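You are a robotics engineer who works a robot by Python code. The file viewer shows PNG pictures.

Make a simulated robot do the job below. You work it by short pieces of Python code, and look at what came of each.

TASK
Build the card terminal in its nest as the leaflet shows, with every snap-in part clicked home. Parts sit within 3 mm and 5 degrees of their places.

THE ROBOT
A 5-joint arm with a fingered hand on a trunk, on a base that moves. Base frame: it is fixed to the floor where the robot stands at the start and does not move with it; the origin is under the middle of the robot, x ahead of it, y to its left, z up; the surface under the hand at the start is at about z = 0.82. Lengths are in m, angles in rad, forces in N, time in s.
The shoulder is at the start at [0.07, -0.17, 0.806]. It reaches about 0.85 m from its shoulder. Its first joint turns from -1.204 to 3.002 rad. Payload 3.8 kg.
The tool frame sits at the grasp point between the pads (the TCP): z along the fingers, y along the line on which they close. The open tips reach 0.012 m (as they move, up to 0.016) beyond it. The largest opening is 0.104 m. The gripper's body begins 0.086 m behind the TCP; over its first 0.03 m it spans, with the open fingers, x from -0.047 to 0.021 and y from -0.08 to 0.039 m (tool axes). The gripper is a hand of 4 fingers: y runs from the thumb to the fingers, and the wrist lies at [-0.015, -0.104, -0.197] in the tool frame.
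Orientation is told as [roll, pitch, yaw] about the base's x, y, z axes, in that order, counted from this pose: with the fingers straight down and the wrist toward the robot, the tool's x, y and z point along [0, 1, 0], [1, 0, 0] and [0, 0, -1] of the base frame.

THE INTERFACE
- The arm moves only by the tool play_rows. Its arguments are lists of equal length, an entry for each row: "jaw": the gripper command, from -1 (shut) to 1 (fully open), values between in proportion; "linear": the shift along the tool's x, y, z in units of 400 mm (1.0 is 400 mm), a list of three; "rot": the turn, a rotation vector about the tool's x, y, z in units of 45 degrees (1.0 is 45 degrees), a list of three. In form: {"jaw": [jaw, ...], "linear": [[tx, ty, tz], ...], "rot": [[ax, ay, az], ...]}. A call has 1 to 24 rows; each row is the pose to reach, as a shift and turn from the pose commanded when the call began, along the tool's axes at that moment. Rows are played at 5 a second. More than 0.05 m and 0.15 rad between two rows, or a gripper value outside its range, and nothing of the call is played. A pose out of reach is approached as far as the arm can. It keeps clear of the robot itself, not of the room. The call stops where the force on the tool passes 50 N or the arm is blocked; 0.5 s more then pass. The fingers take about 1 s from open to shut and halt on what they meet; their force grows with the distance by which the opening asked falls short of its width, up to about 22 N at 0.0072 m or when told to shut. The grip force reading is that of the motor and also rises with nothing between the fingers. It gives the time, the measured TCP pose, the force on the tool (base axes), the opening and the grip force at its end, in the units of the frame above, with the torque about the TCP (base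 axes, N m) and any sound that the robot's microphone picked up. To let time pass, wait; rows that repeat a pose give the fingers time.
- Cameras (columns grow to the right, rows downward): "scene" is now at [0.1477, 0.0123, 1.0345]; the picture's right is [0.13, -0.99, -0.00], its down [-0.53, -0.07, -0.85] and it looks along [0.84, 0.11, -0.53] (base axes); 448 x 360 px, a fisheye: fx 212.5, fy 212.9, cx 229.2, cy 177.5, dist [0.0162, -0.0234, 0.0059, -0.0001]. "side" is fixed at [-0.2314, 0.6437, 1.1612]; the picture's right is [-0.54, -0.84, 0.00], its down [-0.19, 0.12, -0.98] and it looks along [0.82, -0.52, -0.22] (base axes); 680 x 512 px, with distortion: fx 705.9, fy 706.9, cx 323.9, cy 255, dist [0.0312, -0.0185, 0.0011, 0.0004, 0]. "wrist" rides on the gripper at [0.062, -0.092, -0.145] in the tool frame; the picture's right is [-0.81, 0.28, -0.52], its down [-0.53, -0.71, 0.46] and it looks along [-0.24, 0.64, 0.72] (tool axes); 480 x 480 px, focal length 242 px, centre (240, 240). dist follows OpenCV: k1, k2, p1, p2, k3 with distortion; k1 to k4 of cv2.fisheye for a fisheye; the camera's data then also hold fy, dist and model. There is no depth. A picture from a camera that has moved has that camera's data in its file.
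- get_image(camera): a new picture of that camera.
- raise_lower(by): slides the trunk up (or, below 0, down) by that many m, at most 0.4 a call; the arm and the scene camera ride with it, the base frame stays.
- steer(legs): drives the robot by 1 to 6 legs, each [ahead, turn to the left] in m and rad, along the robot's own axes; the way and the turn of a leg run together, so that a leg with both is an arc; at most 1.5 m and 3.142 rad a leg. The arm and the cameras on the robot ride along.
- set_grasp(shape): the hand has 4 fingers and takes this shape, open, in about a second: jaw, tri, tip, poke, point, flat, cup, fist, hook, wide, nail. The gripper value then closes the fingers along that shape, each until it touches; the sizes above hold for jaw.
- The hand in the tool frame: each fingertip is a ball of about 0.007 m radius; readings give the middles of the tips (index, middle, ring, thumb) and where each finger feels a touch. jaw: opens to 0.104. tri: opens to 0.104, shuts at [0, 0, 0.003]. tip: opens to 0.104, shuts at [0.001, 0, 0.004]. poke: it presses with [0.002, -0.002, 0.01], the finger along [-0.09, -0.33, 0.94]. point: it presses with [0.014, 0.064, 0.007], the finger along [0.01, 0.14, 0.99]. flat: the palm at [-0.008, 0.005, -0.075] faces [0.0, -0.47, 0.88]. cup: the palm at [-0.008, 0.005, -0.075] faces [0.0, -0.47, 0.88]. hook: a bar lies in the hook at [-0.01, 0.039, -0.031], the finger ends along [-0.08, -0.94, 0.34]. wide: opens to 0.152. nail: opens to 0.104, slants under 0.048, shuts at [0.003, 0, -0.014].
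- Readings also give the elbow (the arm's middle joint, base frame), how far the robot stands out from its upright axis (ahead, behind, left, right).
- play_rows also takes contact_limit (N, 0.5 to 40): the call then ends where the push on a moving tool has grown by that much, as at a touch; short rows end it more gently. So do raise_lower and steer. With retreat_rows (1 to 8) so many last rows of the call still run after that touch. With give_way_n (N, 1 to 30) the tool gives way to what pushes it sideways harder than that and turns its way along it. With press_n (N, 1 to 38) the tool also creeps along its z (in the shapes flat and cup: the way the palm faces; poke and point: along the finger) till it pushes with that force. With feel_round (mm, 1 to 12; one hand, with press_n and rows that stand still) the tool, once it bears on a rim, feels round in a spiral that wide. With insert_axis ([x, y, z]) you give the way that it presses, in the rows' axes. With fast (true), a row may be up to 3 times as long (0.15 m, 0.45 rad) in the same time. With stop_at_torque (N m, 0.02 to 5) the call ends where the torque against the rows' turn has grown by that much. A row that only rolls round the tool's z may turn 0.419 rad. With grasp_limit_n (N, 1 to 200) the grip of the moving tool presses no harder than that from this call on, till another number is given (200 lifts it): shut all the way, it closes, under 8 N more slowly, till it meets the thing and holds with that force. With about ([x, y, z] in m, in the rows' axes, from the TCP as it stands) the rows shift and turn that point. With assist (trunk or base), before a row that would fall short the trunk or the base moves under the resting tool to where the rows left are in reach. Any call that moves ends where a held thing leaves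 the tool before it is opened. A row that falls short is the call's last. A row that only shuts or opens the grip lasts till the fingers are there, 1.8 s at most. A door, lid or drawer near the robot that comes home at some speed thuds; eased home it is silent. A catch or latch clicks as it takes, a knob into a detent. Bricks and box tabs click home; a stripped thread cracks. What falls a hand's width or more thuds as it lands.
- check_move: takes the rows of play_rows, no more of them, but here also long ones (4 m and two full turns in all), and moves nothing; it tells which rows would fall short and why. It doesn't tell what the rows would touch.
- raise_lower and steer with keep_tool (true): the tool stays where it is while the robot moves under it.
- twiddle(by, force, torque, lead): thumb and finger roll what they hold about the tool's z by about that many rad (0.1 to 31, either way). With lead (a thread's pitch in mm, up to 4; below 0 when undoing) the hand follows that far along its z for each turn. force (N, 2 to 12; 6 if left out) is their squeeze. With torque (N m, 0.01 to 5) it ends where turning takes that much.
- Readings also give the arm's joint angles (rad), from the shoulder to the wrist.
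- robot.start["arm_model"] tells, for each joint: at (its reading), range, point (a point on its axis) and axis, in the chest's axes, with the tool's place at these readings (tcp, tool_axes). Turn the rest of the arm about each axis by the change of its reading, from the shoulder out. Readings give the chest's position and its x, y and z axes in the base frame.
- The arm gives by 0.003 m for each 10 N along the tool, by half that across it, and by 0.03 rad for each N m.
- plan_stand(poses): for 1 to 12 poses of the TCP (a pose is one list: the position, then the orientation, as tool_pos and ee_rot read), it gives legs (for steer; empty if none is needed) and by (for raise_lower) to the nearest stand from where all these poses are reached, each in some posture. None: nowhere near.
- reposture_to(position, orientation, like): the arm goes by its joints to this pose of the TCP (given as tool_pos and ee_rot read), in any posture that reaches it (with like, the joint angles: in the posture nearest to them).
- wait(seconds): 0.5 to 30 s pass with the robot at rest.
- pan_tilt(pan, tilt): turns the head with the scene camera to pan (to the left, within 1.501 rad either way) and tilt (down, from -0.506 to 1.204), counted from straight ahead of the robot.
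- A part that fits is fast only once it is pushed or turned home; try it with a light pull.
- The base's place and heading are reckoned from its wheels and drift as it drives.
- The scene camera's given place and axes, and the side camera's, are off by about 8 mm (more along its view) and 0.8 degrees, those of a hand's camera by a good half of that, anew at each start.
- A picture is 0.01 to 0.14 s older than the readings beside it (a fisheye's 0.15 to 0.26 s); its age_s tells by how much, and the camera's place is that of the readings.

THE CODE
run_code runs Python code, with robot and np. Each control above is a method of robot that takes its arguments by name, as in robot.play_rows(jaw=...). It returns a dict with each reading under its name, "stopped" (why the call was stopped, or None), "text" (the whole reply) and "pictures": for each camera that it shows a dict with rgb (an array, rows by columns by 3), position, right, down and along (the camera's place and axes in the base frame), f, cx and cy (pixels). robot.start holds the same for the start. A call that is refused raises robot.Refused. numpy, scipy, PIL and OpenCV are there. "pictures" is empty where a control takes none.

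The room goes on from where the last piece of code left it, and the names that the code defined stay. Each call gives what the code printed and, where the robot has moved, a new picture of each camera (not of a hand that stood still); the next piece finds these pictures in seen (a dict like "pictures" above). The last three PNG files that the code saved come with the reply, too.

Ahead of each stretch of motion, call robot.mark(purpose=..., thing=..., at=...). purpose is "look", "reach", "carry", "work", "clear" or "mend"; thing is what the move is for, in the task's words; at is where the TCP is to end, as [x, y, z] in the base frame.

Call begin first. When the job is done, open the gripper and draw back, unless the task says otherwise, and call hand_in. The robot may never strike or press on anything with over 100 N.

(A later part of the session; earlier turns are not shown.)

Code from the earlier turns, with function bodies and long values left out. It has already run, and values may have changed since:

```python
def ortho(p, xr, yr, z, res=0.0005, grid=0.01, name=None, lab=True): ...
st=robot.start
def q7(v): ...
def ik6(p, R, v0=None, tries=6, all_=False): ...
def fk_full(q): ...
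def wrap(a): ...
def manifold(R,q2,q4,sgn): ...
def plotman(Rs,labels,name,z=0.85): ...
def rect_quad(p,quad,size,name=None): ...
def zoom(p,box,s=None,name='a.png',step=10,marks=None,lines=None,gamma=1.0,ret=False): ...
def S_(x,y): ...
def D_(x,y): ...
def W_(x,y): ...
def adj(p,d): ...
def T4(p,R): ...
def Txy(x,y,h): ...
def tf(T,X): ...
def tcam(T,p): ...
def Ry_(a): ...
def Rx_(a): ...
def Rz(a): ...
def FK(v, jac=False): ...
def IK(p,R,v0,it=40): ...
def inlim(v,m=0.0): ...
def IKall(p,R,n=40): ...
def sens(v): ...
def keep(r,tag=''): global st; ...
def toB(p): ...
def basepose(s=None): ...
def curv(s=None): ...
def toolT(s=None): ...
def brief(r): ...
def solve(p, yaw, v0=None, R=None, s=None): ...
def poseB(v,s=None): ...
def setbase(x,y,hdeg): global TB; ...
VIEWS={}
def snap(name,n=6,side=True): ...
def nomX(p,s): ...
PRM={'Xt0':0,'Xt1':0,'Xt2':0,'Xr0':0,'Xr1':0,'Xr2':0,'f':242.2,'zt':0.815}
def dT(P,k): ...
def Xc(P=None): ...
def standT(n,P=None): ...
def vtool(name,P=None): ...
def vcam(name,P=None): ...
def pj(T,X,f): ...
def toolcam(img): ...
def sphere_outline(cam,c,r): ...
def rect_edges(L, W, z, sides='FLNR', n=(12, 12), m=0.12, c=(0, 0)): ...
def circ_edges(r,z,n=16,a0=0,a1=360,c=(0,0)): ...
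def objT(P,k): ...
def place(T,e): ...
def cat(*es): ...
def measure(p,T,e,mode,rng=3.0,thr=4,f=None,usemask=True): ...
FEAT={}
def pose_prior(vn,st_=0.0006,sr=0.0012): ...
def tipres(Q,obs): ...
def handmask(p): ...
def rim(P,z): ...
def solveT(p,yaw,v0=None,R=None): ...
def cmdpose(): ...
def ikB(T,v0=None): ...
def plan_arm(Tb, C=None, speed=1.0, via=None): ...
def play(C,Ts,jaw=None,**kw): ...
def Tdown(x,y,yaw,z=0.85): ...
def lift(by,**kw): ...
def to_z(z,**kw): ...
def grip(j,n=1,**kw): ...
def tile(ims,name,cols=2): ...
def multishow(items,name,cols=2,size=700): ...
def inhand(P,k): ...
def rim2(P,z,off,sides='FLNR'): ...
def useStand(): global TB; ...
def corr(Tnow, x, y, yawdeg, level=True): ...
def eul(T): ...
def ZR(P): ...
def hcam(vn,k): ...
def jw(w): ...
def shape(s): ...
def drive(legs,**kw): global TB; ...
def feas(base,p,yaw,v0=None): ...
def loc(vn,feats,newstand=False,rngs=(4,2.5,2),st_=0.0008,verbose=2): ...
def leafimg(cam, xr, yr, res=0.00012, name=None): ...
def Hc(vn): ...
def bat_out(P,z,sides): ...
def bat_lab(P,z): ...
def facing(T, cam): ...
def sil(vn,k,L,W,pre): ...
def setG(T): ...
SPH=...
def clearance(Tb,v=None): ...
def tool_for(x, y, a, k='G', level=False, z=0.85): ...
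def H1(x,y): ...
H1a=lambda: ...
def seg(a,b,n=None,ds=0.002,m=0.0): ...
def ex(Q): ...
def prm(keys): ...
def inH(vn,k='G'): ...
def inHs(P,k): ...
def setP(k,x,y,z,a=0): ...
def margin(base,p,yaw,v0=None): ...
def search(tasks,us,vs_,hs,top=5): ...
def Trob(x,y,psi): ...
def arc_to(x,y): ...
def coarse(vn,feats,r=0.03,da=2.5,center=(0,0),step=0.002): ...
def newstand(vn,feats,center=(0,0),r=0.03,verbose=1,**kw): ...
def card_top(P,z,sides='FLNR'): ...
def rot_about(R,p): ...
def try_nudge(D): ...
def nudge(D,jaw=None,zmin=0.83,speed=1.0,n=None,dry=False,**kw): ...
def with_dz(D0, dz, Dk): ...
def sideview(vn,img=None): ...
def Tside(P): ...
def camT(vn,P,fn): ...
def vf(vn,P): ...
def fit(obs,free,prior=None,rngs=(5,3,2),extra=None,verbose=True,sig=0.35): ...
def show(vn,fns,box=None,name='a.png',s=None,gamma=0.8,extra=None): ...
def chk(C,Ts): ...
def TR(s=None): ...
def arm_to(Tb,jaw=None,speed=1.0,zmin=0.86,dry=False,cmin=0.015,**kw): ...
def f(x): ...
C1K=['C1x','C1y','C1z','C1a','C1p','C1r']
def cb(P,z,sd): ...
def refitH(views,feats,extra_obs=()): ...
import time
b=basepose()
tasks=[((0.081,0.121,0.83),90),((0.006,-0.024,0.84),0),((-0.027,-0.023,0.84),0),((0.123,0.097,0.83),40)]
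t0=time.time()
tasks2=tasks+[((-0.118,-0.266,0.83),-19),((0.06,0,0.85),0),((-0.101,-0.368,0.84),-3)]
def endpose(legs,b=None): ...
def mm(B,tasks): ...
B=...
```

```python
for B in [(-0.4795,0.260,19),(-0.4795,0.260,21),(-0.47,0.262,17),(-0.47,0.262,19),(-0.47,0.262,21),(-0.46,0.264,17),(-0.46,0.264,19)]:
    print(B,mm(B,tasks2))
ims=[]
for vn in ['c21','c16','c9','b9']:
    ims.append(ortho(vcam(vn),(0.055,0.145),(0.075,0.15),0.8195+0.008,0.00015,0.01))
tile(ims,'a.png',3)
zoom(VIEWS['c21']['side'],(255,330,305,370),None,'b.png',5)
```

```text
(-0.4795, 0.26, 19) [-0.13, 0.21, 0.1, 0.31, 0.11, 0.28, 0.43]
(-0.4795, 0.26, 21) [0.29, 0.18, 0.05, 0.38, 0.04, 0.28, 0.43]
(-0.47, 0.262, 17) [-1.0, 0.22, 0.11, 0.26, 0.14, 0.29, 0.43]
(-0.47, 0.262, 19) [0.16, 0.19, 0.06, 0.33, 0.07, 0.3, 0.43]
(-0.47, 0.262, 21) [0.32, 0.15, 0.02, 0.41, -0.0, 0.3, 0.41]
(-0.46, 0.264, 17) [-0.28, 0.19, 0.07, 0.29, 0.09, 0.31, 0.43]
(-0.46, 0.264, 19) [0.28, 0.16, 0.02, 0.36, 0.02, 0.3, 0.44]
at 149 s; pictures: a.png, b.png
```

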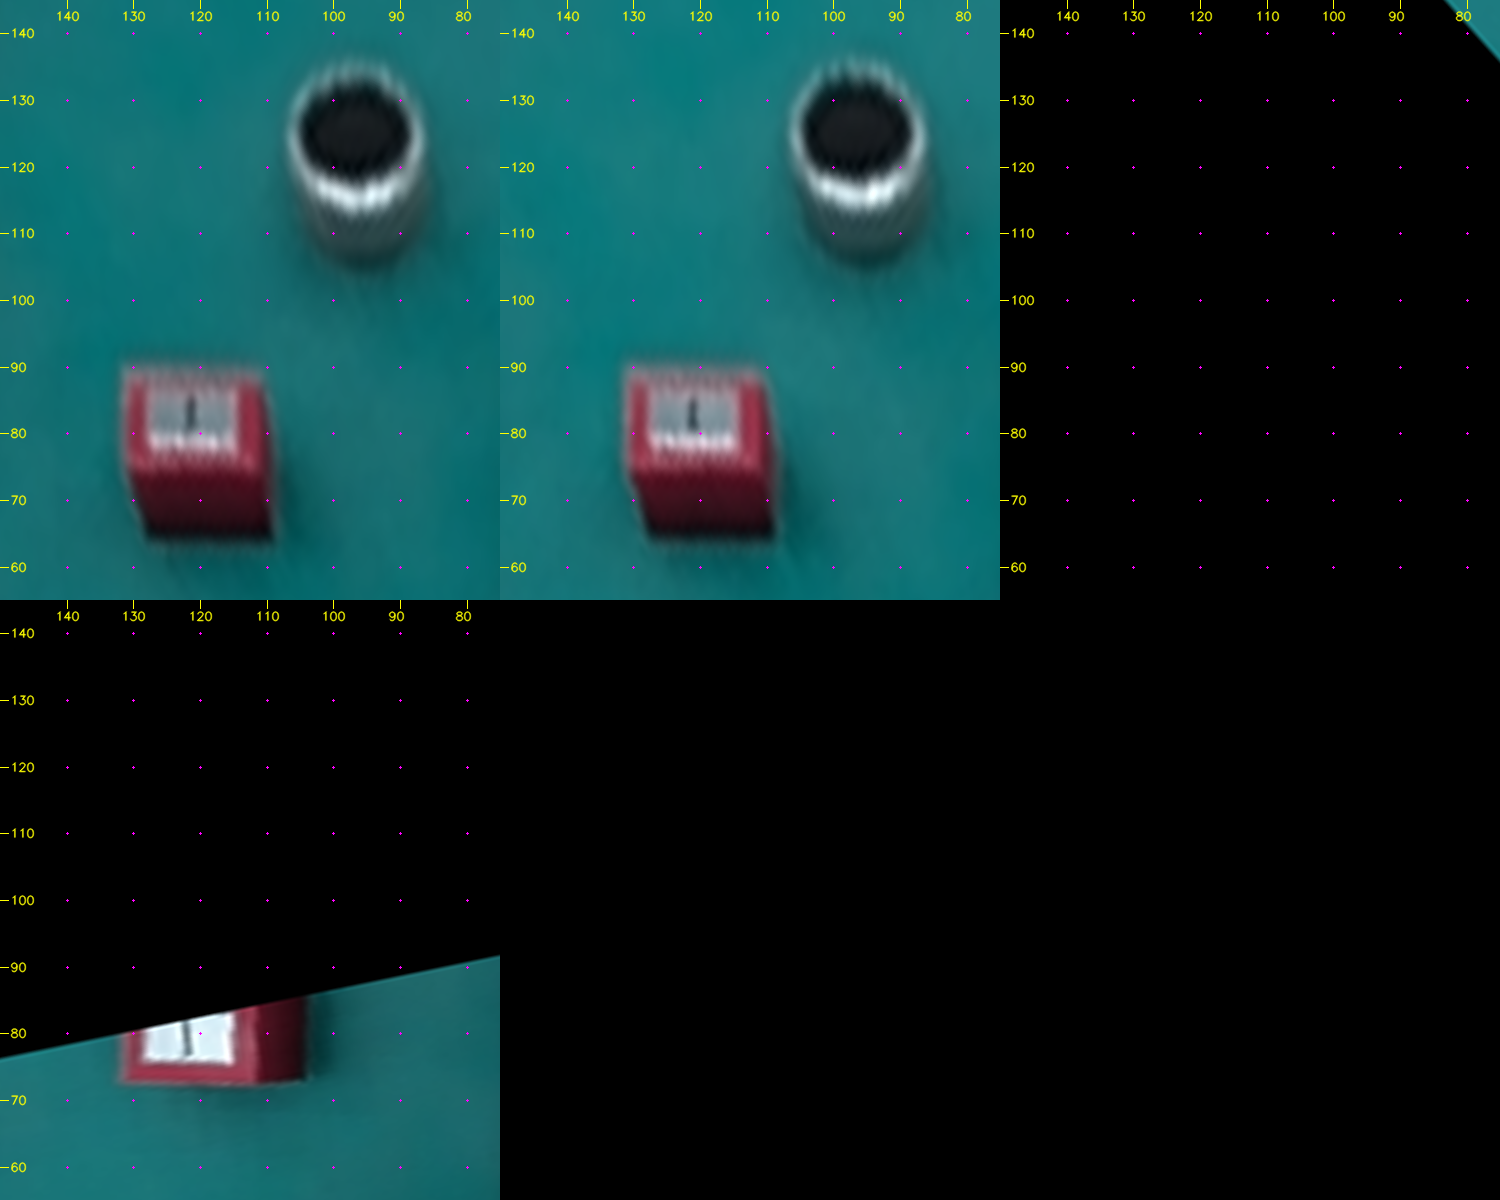

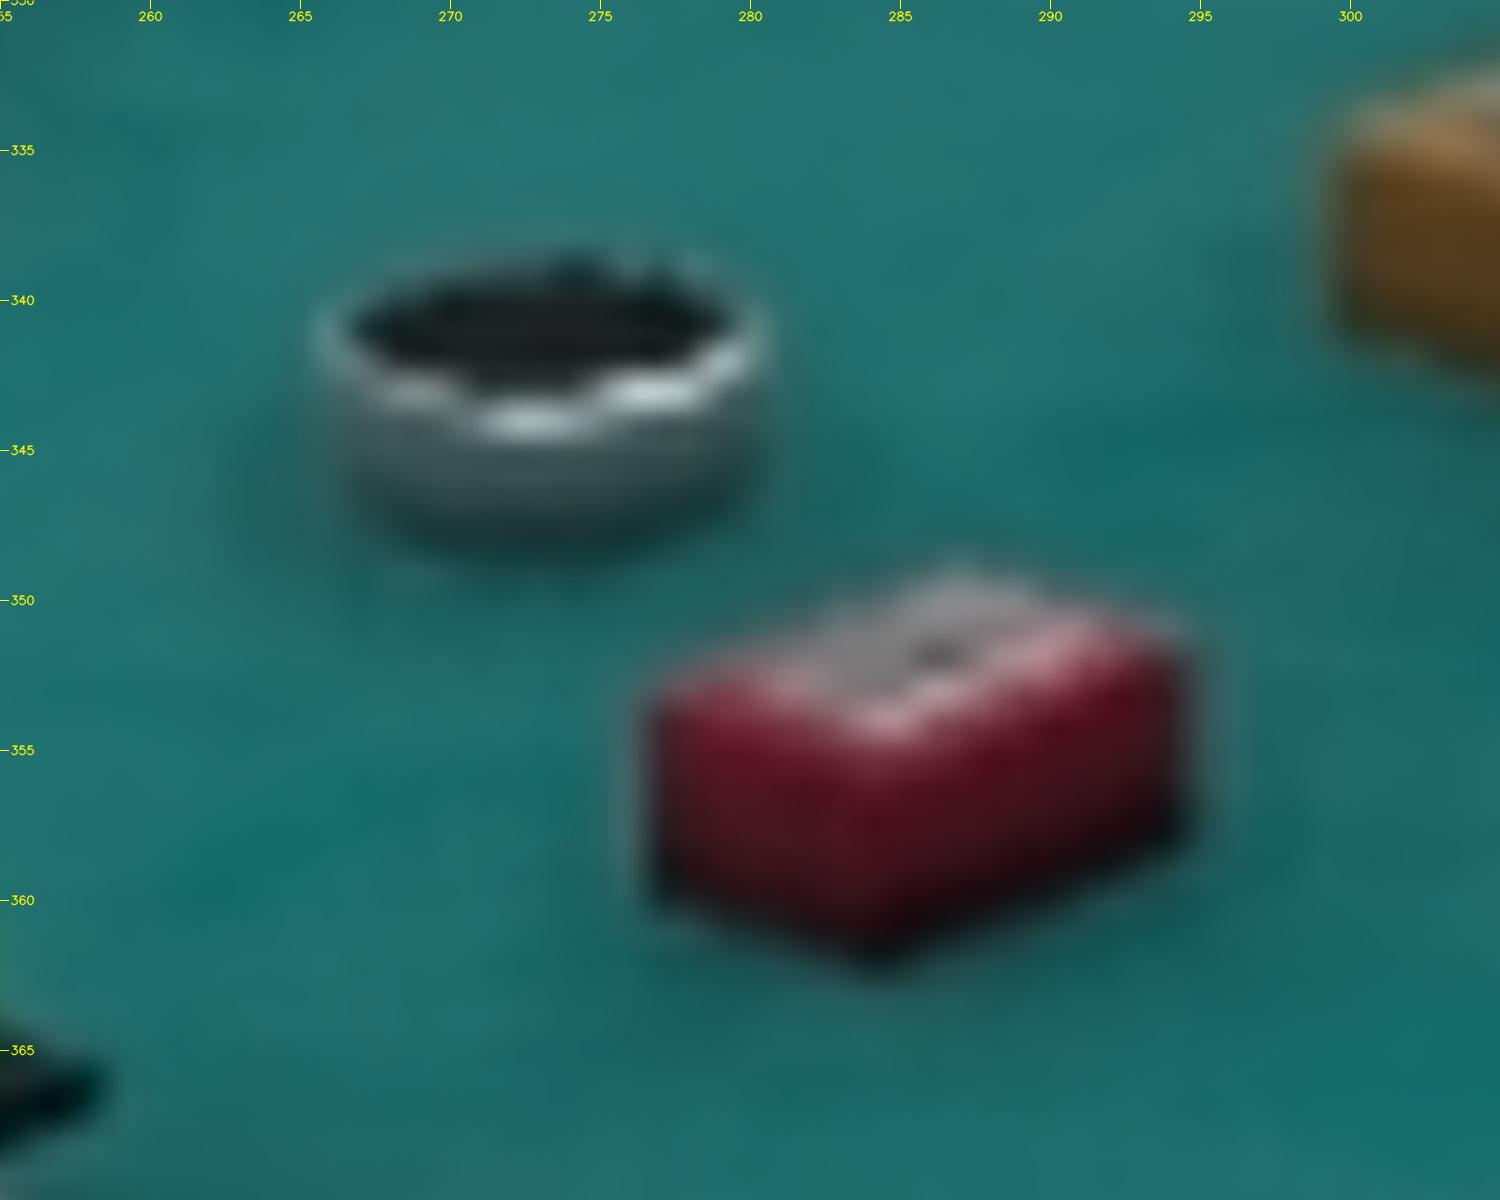

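```python
T=toolT()
robot.mark(purpose='clear',thing='card reader',at=toB([T[0,3],T[1,3],0.91]))
lift(0.06)
p=snap('d0'); sideview('d0')
legs=[[-0.10,0],[0.03,0.66],[0.095,-0.47]]
print(endpose(legs), mm(endpose(legs),tasks2))
loc('d0',['rim1i','nL','nNb','sNL','sNR','sFL'],verbose=1)
refitH(['d0','c21'],['rim1i','nL','nNb','sNL','sNR','sFL'])
fit([('d0','C1top')],C1K,{'C1p':(0,0.03),'C1r':(0,0.02),'C1z':(0.011,0.002)},rngs=(3,2,1.5))
ortho(Hc('d0'),(-0.1,0.1),(-0.05,0.05),0.008,0.00016,0.01,'a.png');
```

```text
t 149.9 stop None | tcp [-63.6   2.4 910.7] rpy [ 0.86 -0.69  0.69] | F [-0.2, 0.5, 0.6] M [-0.01, 0.0, 0.01] | w 0.0002 gf 9.0 | base [-479.6  260.1] 7.6 chest 1.2707
(np.float64(-0.47247717587557203), np.float64(0.30984653850178284), np.float64(18.483580226843017)) [0.34, 0.26, 0.2, 0.44, 0.21, 0.34, 0.28]
d0:rim1i 55/78 0.45 | d0:nL 30/30 0.17 | d0:nNb 20/20 0.10 | d0:sNL 10/10 0.47 | d0:sNR 10/10 0.51 | d0:sFL 10/10 0.61

d0:rim1i 55/78 0.18 | d0:nL 30/30 0.16 | d0:nNb 20/20 0.12 | d0:sNL 10/10 0.45 | d0:sNR 10/10 0.46 | d0:sFL 10/10 0.64 | c21:rim1i 53/78 0.18 | c21:nL 30/30 0.10 | c21:nNb 20/20 0.13 | c21:sNL 10/10 0.20 | c21:sNR 10/10 0.33 | c21:sFL 9/10 0.59
H1x=0.02(0.11)  H1y=-0.38(0.11)  H1a=-0.18(0.09)
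d0:C1top 56/56 0.07
C1x=-62.98(0.45)  C1y=0.09(0.31)  C1z=11.34(1.08)  C1a=-0.19(0.46)  C1p=0.24(0.89)  C1r=-0.18(0.85)
at 150 s; pictures: scene, wrist, side, a.png
```

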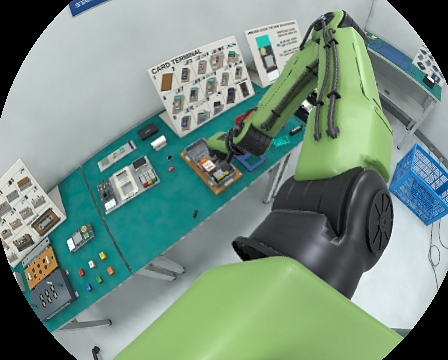

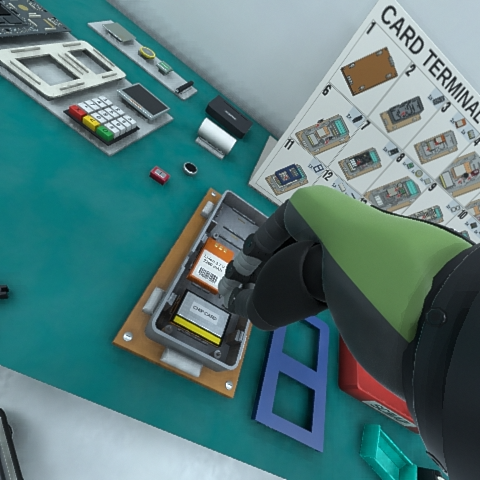

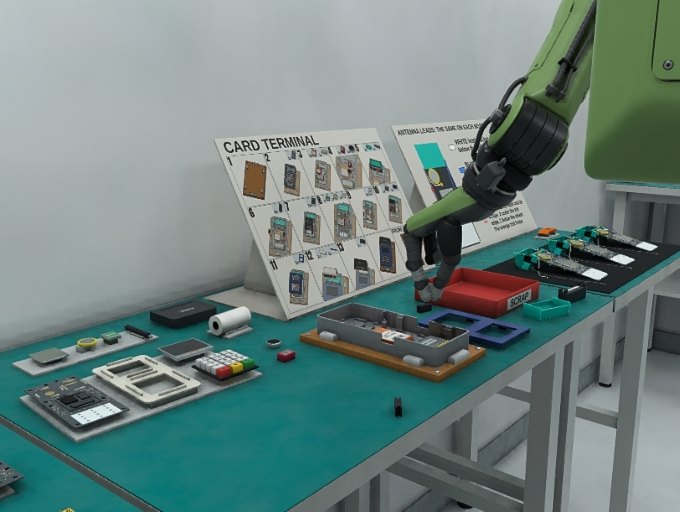

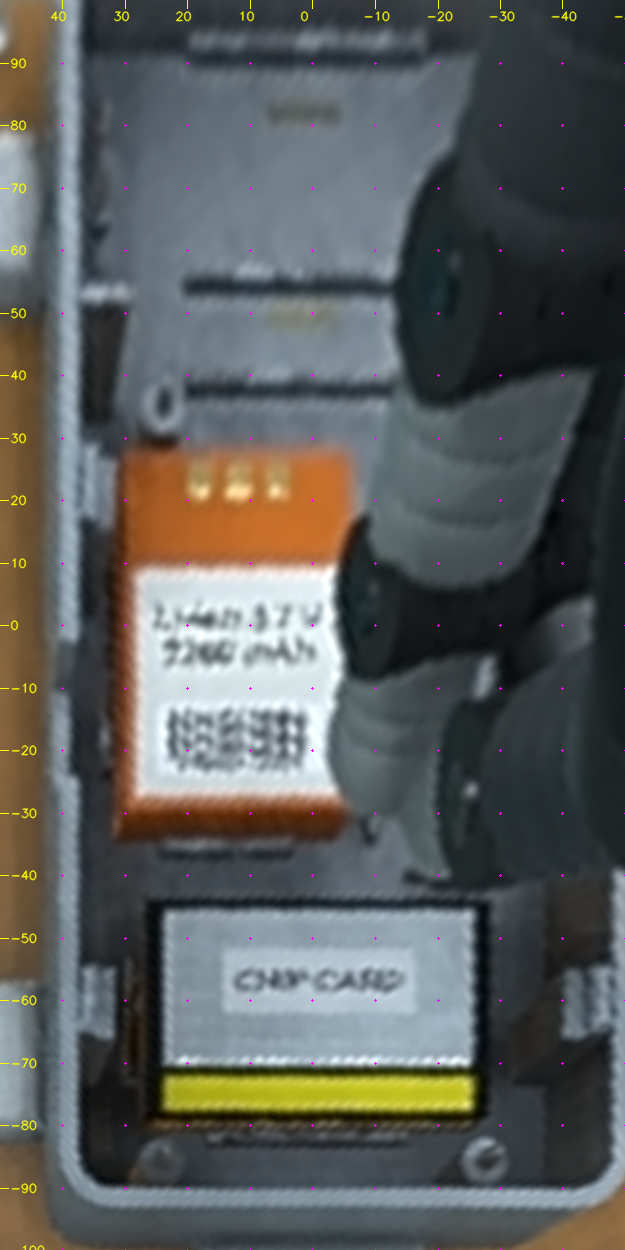

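```python
robot.mark(purpose='reach',thing='speaker',at=toB([0.123,0.097,0.825]))
drive(legs)
p=snap('d1'); sideview('d1')
show('d1',['rim1i','nL','nNb','nFl','sNL','sNR','sFL','edge','leafB'],(0,0,480,480),'a.png',s=2.2);
```

```text
odometry [-472.0475  313.4794] 19.081739978965235 commanded -472.477175875572 309.84653850178285 18.483580226843017
t 154.4 stop None | tcp [-14.5 136.6 910.3] rpy [ 0.86 -0.74 11.58] | F [-0.3, -0.7, 0.4] M [0.03, -0.02, 0.02] | w 0.0002 gf 8.9 | base [-472.5  309.8] 18.63 chest 1.271
at 154 s; pictures: scene, wrist, side, a.png
```

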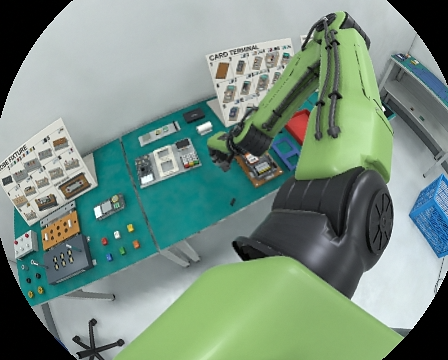

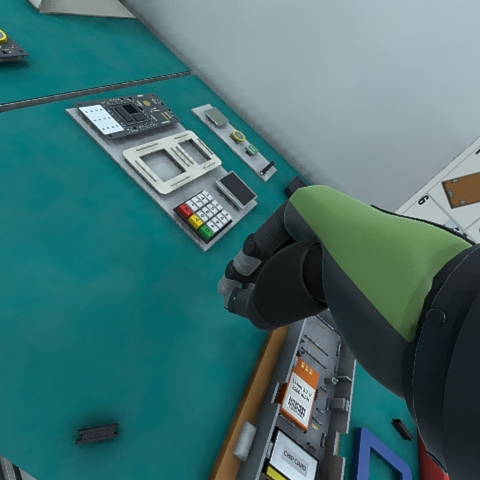

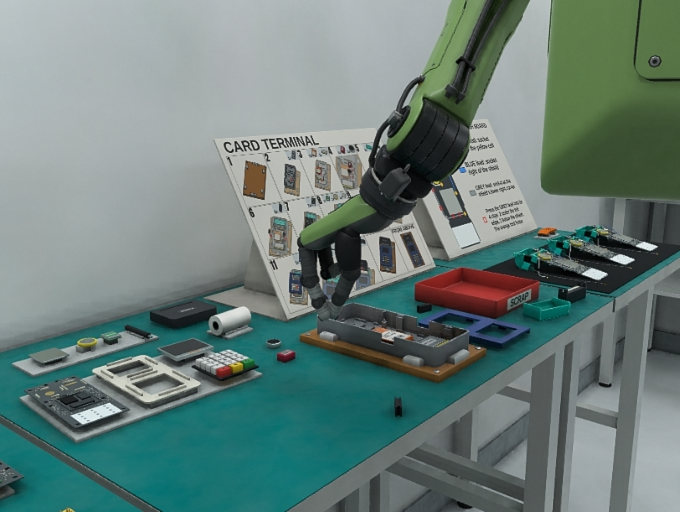

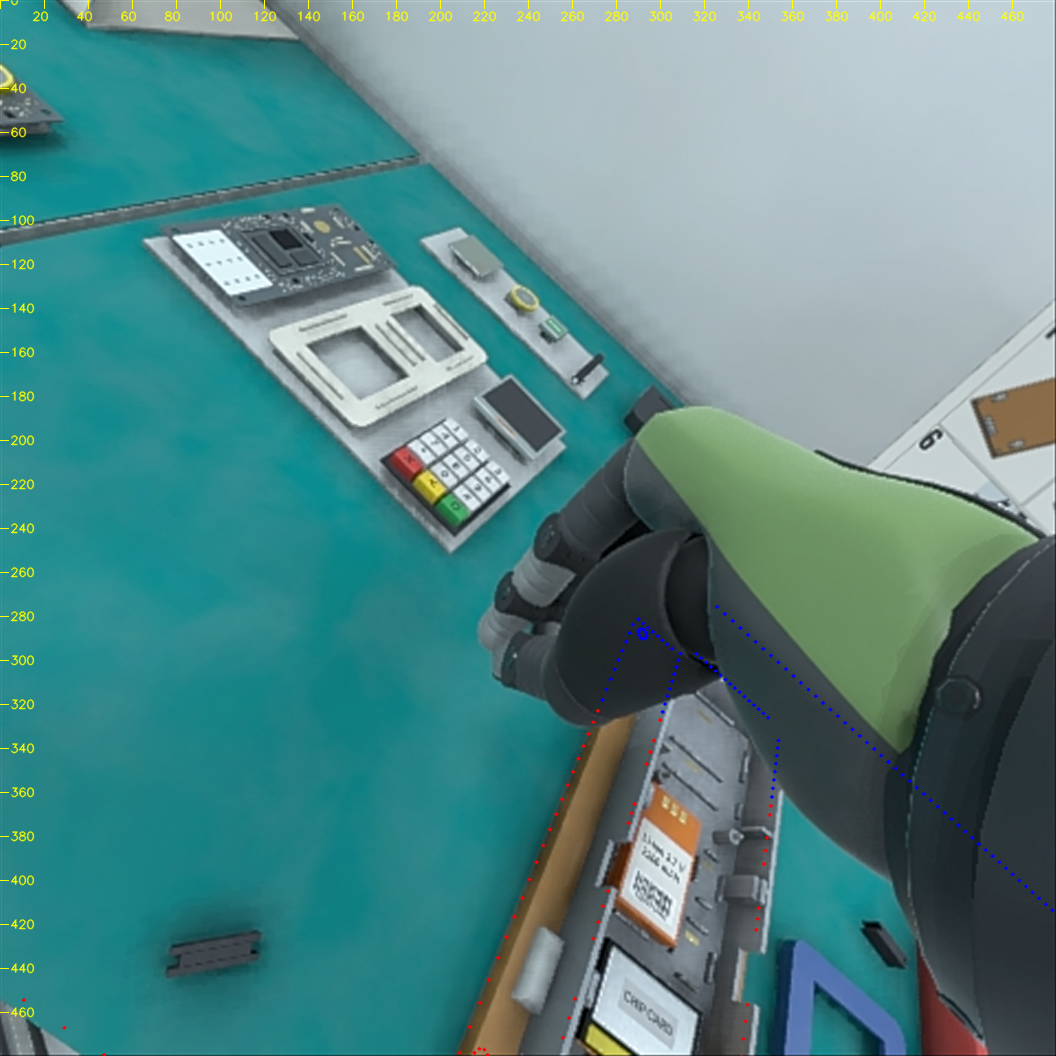

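```python
setP('C1',-0.0633,0.0,0.0112,0)
fit([('d0','C1top'),('c21','C1top'),('d0','B1lab')],['C1x','C1y','C1a','B1x','B1y','B1a','B1z'],{},rngs=(2,1.5))
newstand('d1',['rim1i','nL','C1top','B1lab','edge'],r=0.012)
show('d1',['rim1i','nL','C1top','B1lab','pR','pS'],(200,290,400,480),'a.png',s=6);
ortho(Hc('d1'),(-0.055,0.05),(-0.05,0.01),0.005,0.00009,0.005,'b.png');
zoom(VIEWS['d1'],(65,410,130,455),None,'c.png',10,gamma=0.7)
```

```text
d0:C1top 56/56 0.25 | c21:C1top 33/56 0.52 | d0:B1lab 29/40 0.07
C1x=-63.14(0.09)  C1y=-0.18(0.12)  C1a=0.14(0.36)  B1x=-5.46(1.34)  B1y=13.19(0.39)  B1a=0.20(0.83)  B1z=15.07(2.06)
coarse 15.561126102823202 [-2. -4.  0.] 0.0
d1:rim1i 26/78 0.21 | d1:nL 19/30 0.21 | d1:C1top 33/56 0.23 | d1:B1lab 40/40 0.50 | d1:edge 1/60 0.12
S4x=0.80(0.84)  S4y=1.00(0.84)  S4h=0.16(0.12)
base [-470.5  313.5] 18.79
at 154 s; pictures: a.png, b.png, c.png
```

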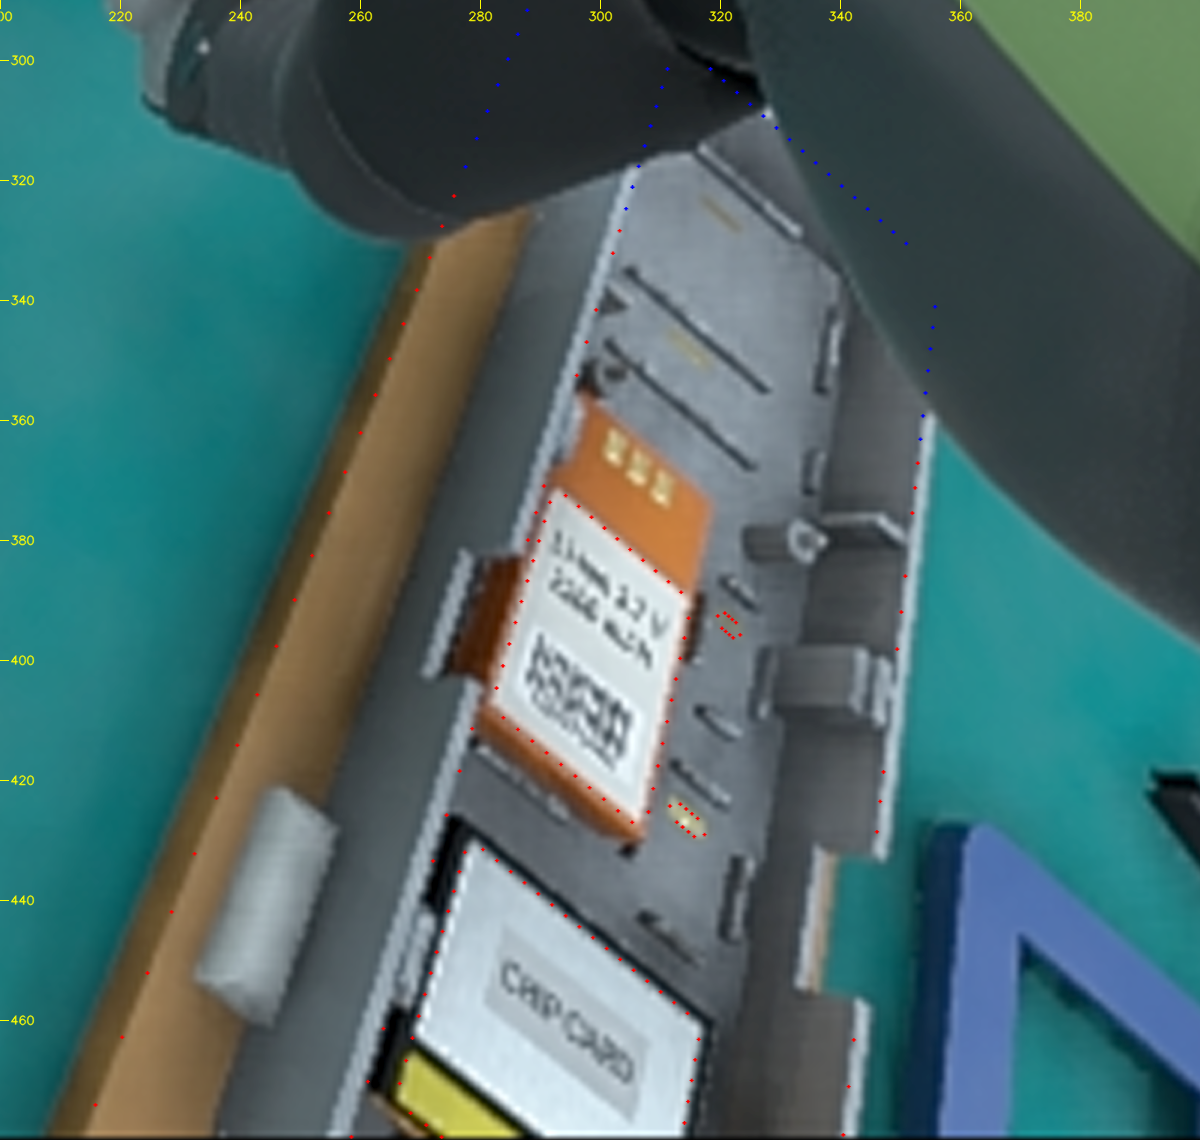

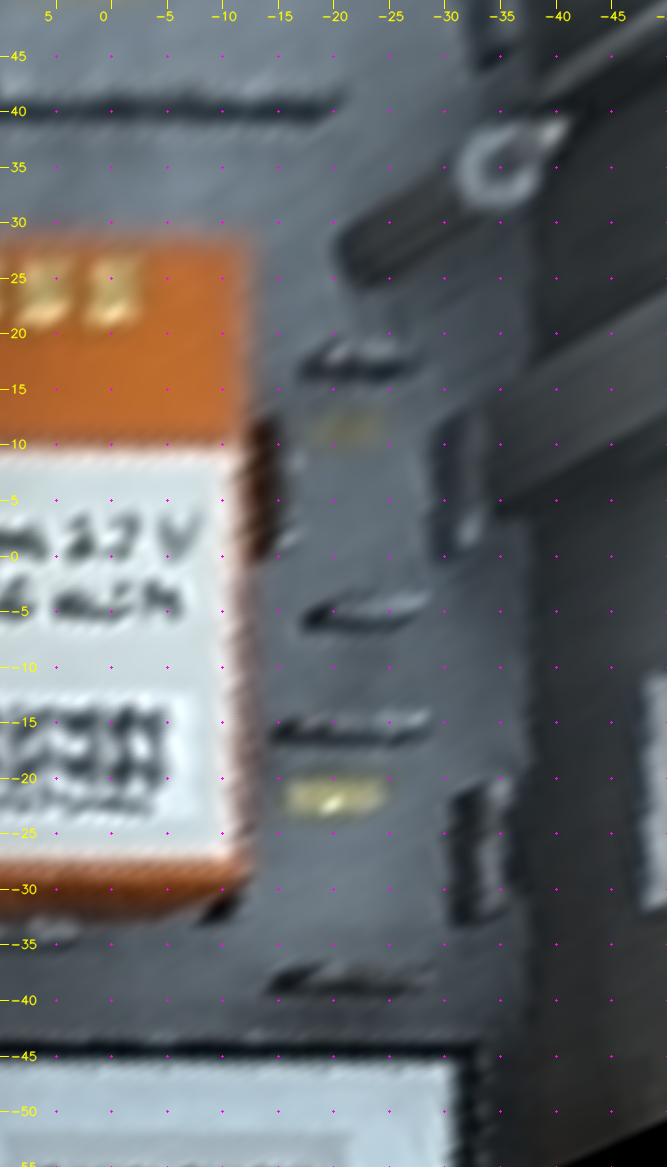

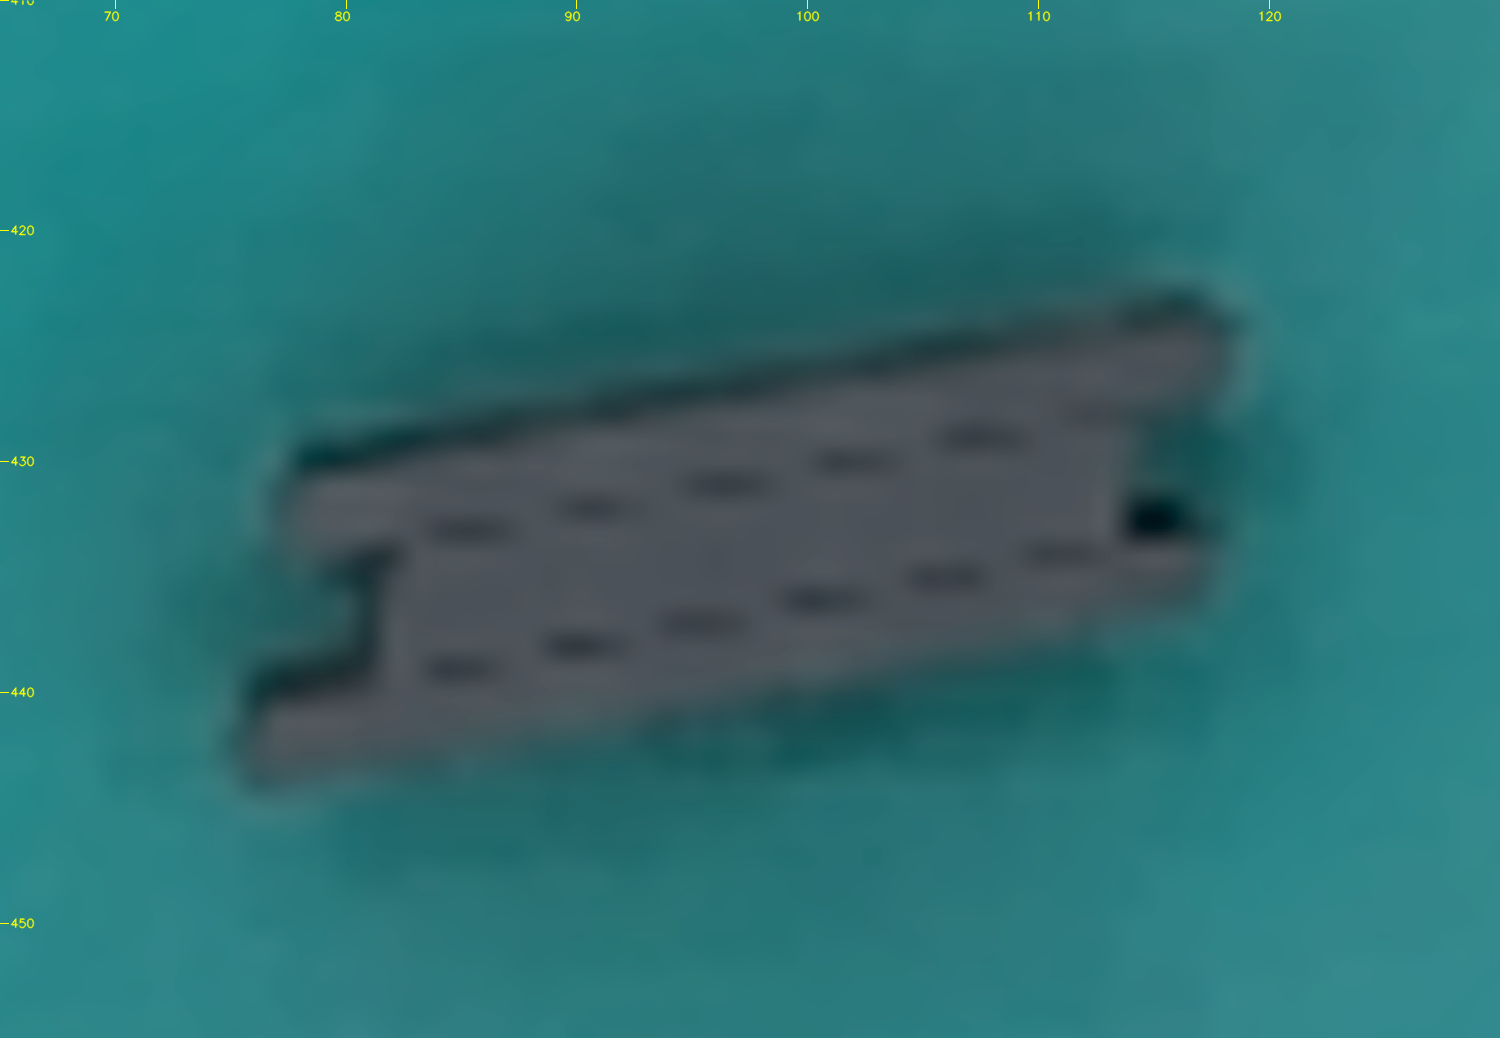

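```python
pri=pose_prior('d1',0.001,0.0015)
fit([('d0','B1lab'),('d1','B1lab'),('d1','C1top'),('d1','rim1i'),('d1','nL'),('d0','C1top'),('c21','C1top')],['B1x','B1y','B1a','B1z','C1x','C1y','C1z','C1a']+list(pri),pri,rngs=(2,1.5),verbose=2)
ZT=0.8195
setP('K',0.1235,0.0965,ZT+0.0065); PRM.update({'Kri':0.008,'Kro':0.010}); 
PRM['Kd1']=0.008
FEAT['Sin']=(lambda P: place(objT(P,'K'),circ_edges(P['Kd1'],0,20)),(-0.33,-0.33,-0.33),25)
print(FEAT['B1lab'],FEAT['rim1i'],FEAT['nL'],FEAT['pS'])
multishow([('d0',['Sin'],(170,150,210,190)),('c21',['Sin'],(185,115,225,155))],'a.png')
```

```text
d0:B1lab 29/40 0.12 | d1:B1lab 40/40 0.17 | d1:C1top 33/56 0.15 | d1:rim1i 25/78 0.23 | d1:nL 19/30 0.14 | d0:C1top 56/56 0.30 | c21:C1top 33/56 0.44
B1x=-4.57(0.27)  B1y=12.90(0.25)  B1a=-0.23(0.53)  B1z=13.76(0.41)  C1x=-63.10(0.20)  C1y=-0.34(0.20)  C1z=11.09(0.41)  C1a=-0.04(0.29)  d1.t0=-0.01(0.30)  d1.t1=0.20(0.30)  d1.t2=0.96(0.48)  d1.r0=-0.01(0.08)  d1.r1=0.01(0.08)  d1.r2=0.03(0.07)
(<function <lambda> at 0x7f2afe387e20>, (0.1, 0.4, 0.5), 20) (<function <lambda> at 0x7f2afe3f3e20>, (-0.33, -0.33, -0.33), 10) (<function <lambda> at 0x7f2afe3f2840>, (0.8, 0.3, -0.3), 12) (<function <lambda> at 0x7f2afe438cc0>, (0.6, 0.5, -0.1), 15)
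at 154 s; pictures: a.png
```

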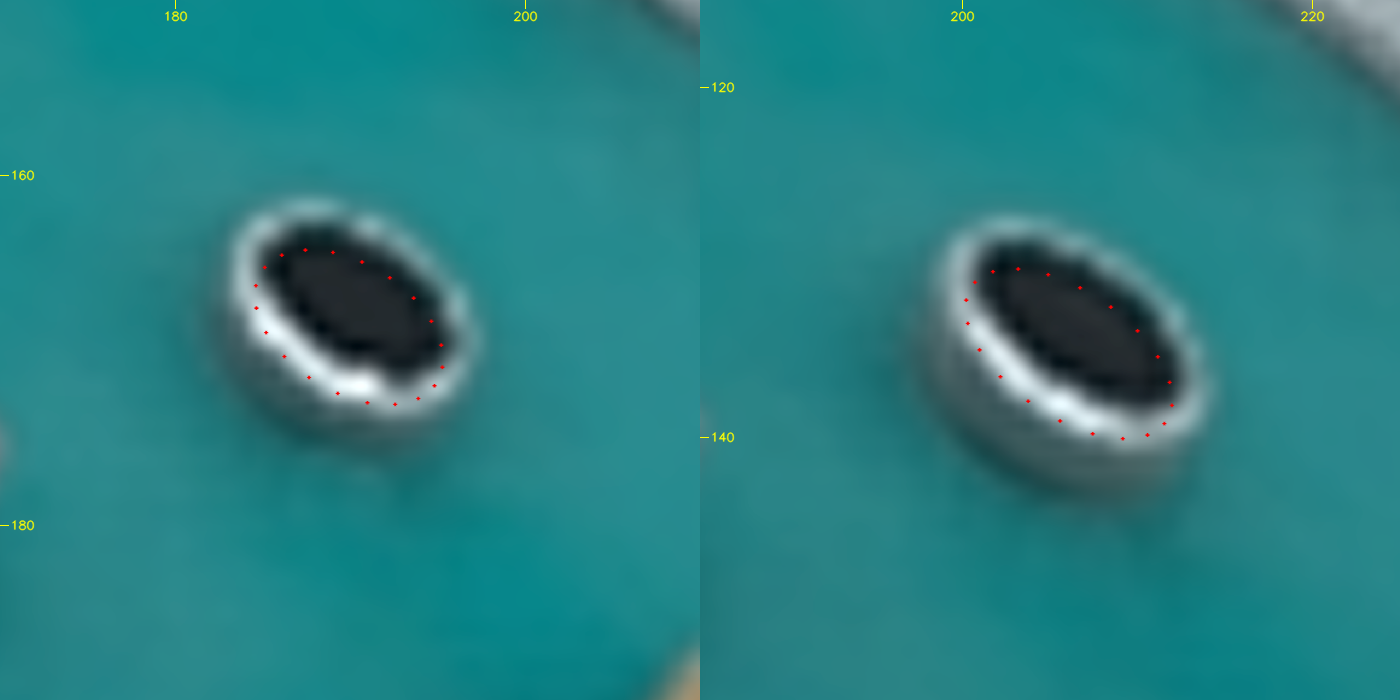

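```python
PRM['Kx']+=0.003
fit([('d0','Sin'),('c21','Sin'),('c16','Sin'),('d0s','Sin')],['Kx','Ky','Kz','Kd1'],{'Kz':(ZT+0.007,0.002)},rngs=(2.5,1.5))
b=basepose(); B=(b[0],b[1],np.degrees(b[2]))
print([(y,round(float(margin(B,(PRM['Kx'],PRM['Ky'],0.83),y)[0]),2)) for y in (-10,0,10,20,40)])
arm_to(Tdown(PRM['Kx'],PRM['Ky'],0),dry=True);
```

```text
d0:Sin 20/20 0.16 | c21:Sin 20/20 0.15 | c16:Sin 20/20 0.28 | d0s:Sin 20/20 0.24
Kx=124.81(0.32)  Ky=96.86(0.16)  Kz=827.53(0.19)  Kd1=7.62(0.12)
[(-10, -0.58), (0, 0.07), (10, 0.32), (20, 0.4), (40, 0.46)]
rows 5 z min 0.8756 end 0.8756 v [-1.15  2.37  1.82 -0.53  2.65  1.27] clear 0.060 leaflet
[[8, 129, 902], [71, 102, 882], [125, 97, 876]] every row is in reach
at 154 s; pictures: scene, wrist, side
```

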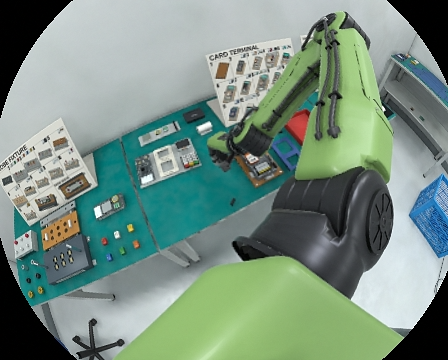

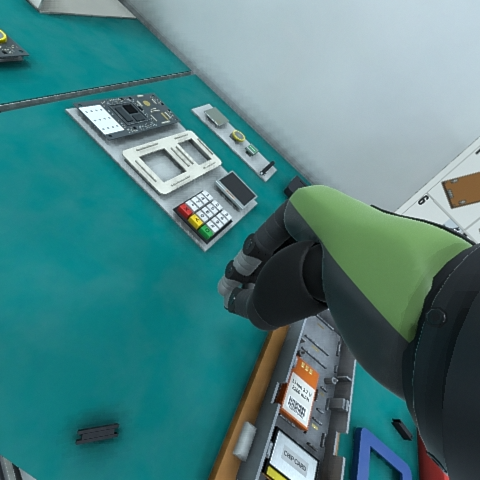

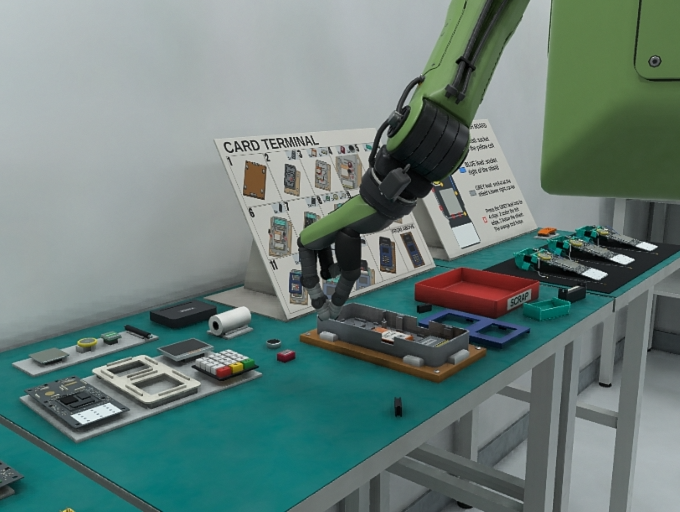

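```python
shape('nail')
arm_to(Tdown(PRM['Kx'],PRM['Ky'],20),jaw=jw(0.032))
print(st['fingertips'])
p=snap('d2'); sideview('d2')
zoom(p,(160,200,340,380),None,'a.png',20)
zoom(p['side'],(230,270,330,370),10,'b.png',10)
```

```text
t 155.3 stop None | tcp [-10.7 139.8 910.8] rpy [ 0.8  -0.74 11.68] | F [-0.8, -0.1, -0.8] M [0.02, -0.03, 0.01] | w 0.0938 gf 0.2 | base [-469.4  313.3] 18.72 chest 1.271
   tips [[0.0016, 0.0541, 0.0041], [-0.0091, -0.0055, -0.0437], [-0.0251, -0.0069, -0.0561], [-0.0008, -0.0548, 0.0031]]
rows 5 z min 0.9073 end 0.9278 v [-0.92  2.16  1.84 -0.25  2.15  1.27] clear 0.090 leaflet
t 158.5 stop None | tcp [123.7  96.6 924.8] rpy [-0.06 -0.06 19.82] | F [0.7, 0.4, 0.9] M [-0.04, 0.01, 0.03] | w 0.0338 gf 5.3 | base [-469.4  313. ] 18.73 chest 1.2721
   >> joints allow a turn about the tool's z of: [0.0, 0.0]
[[0.002, 0.0223, -0.0144], [-0.0093, -0.0043, -0.048], [-0.0251, -0.0069, -0.0561], [0.0014, -0.0244, -0.0163]]
at 159 s; pictures: scene, wrist, side, a.png, b.png
```

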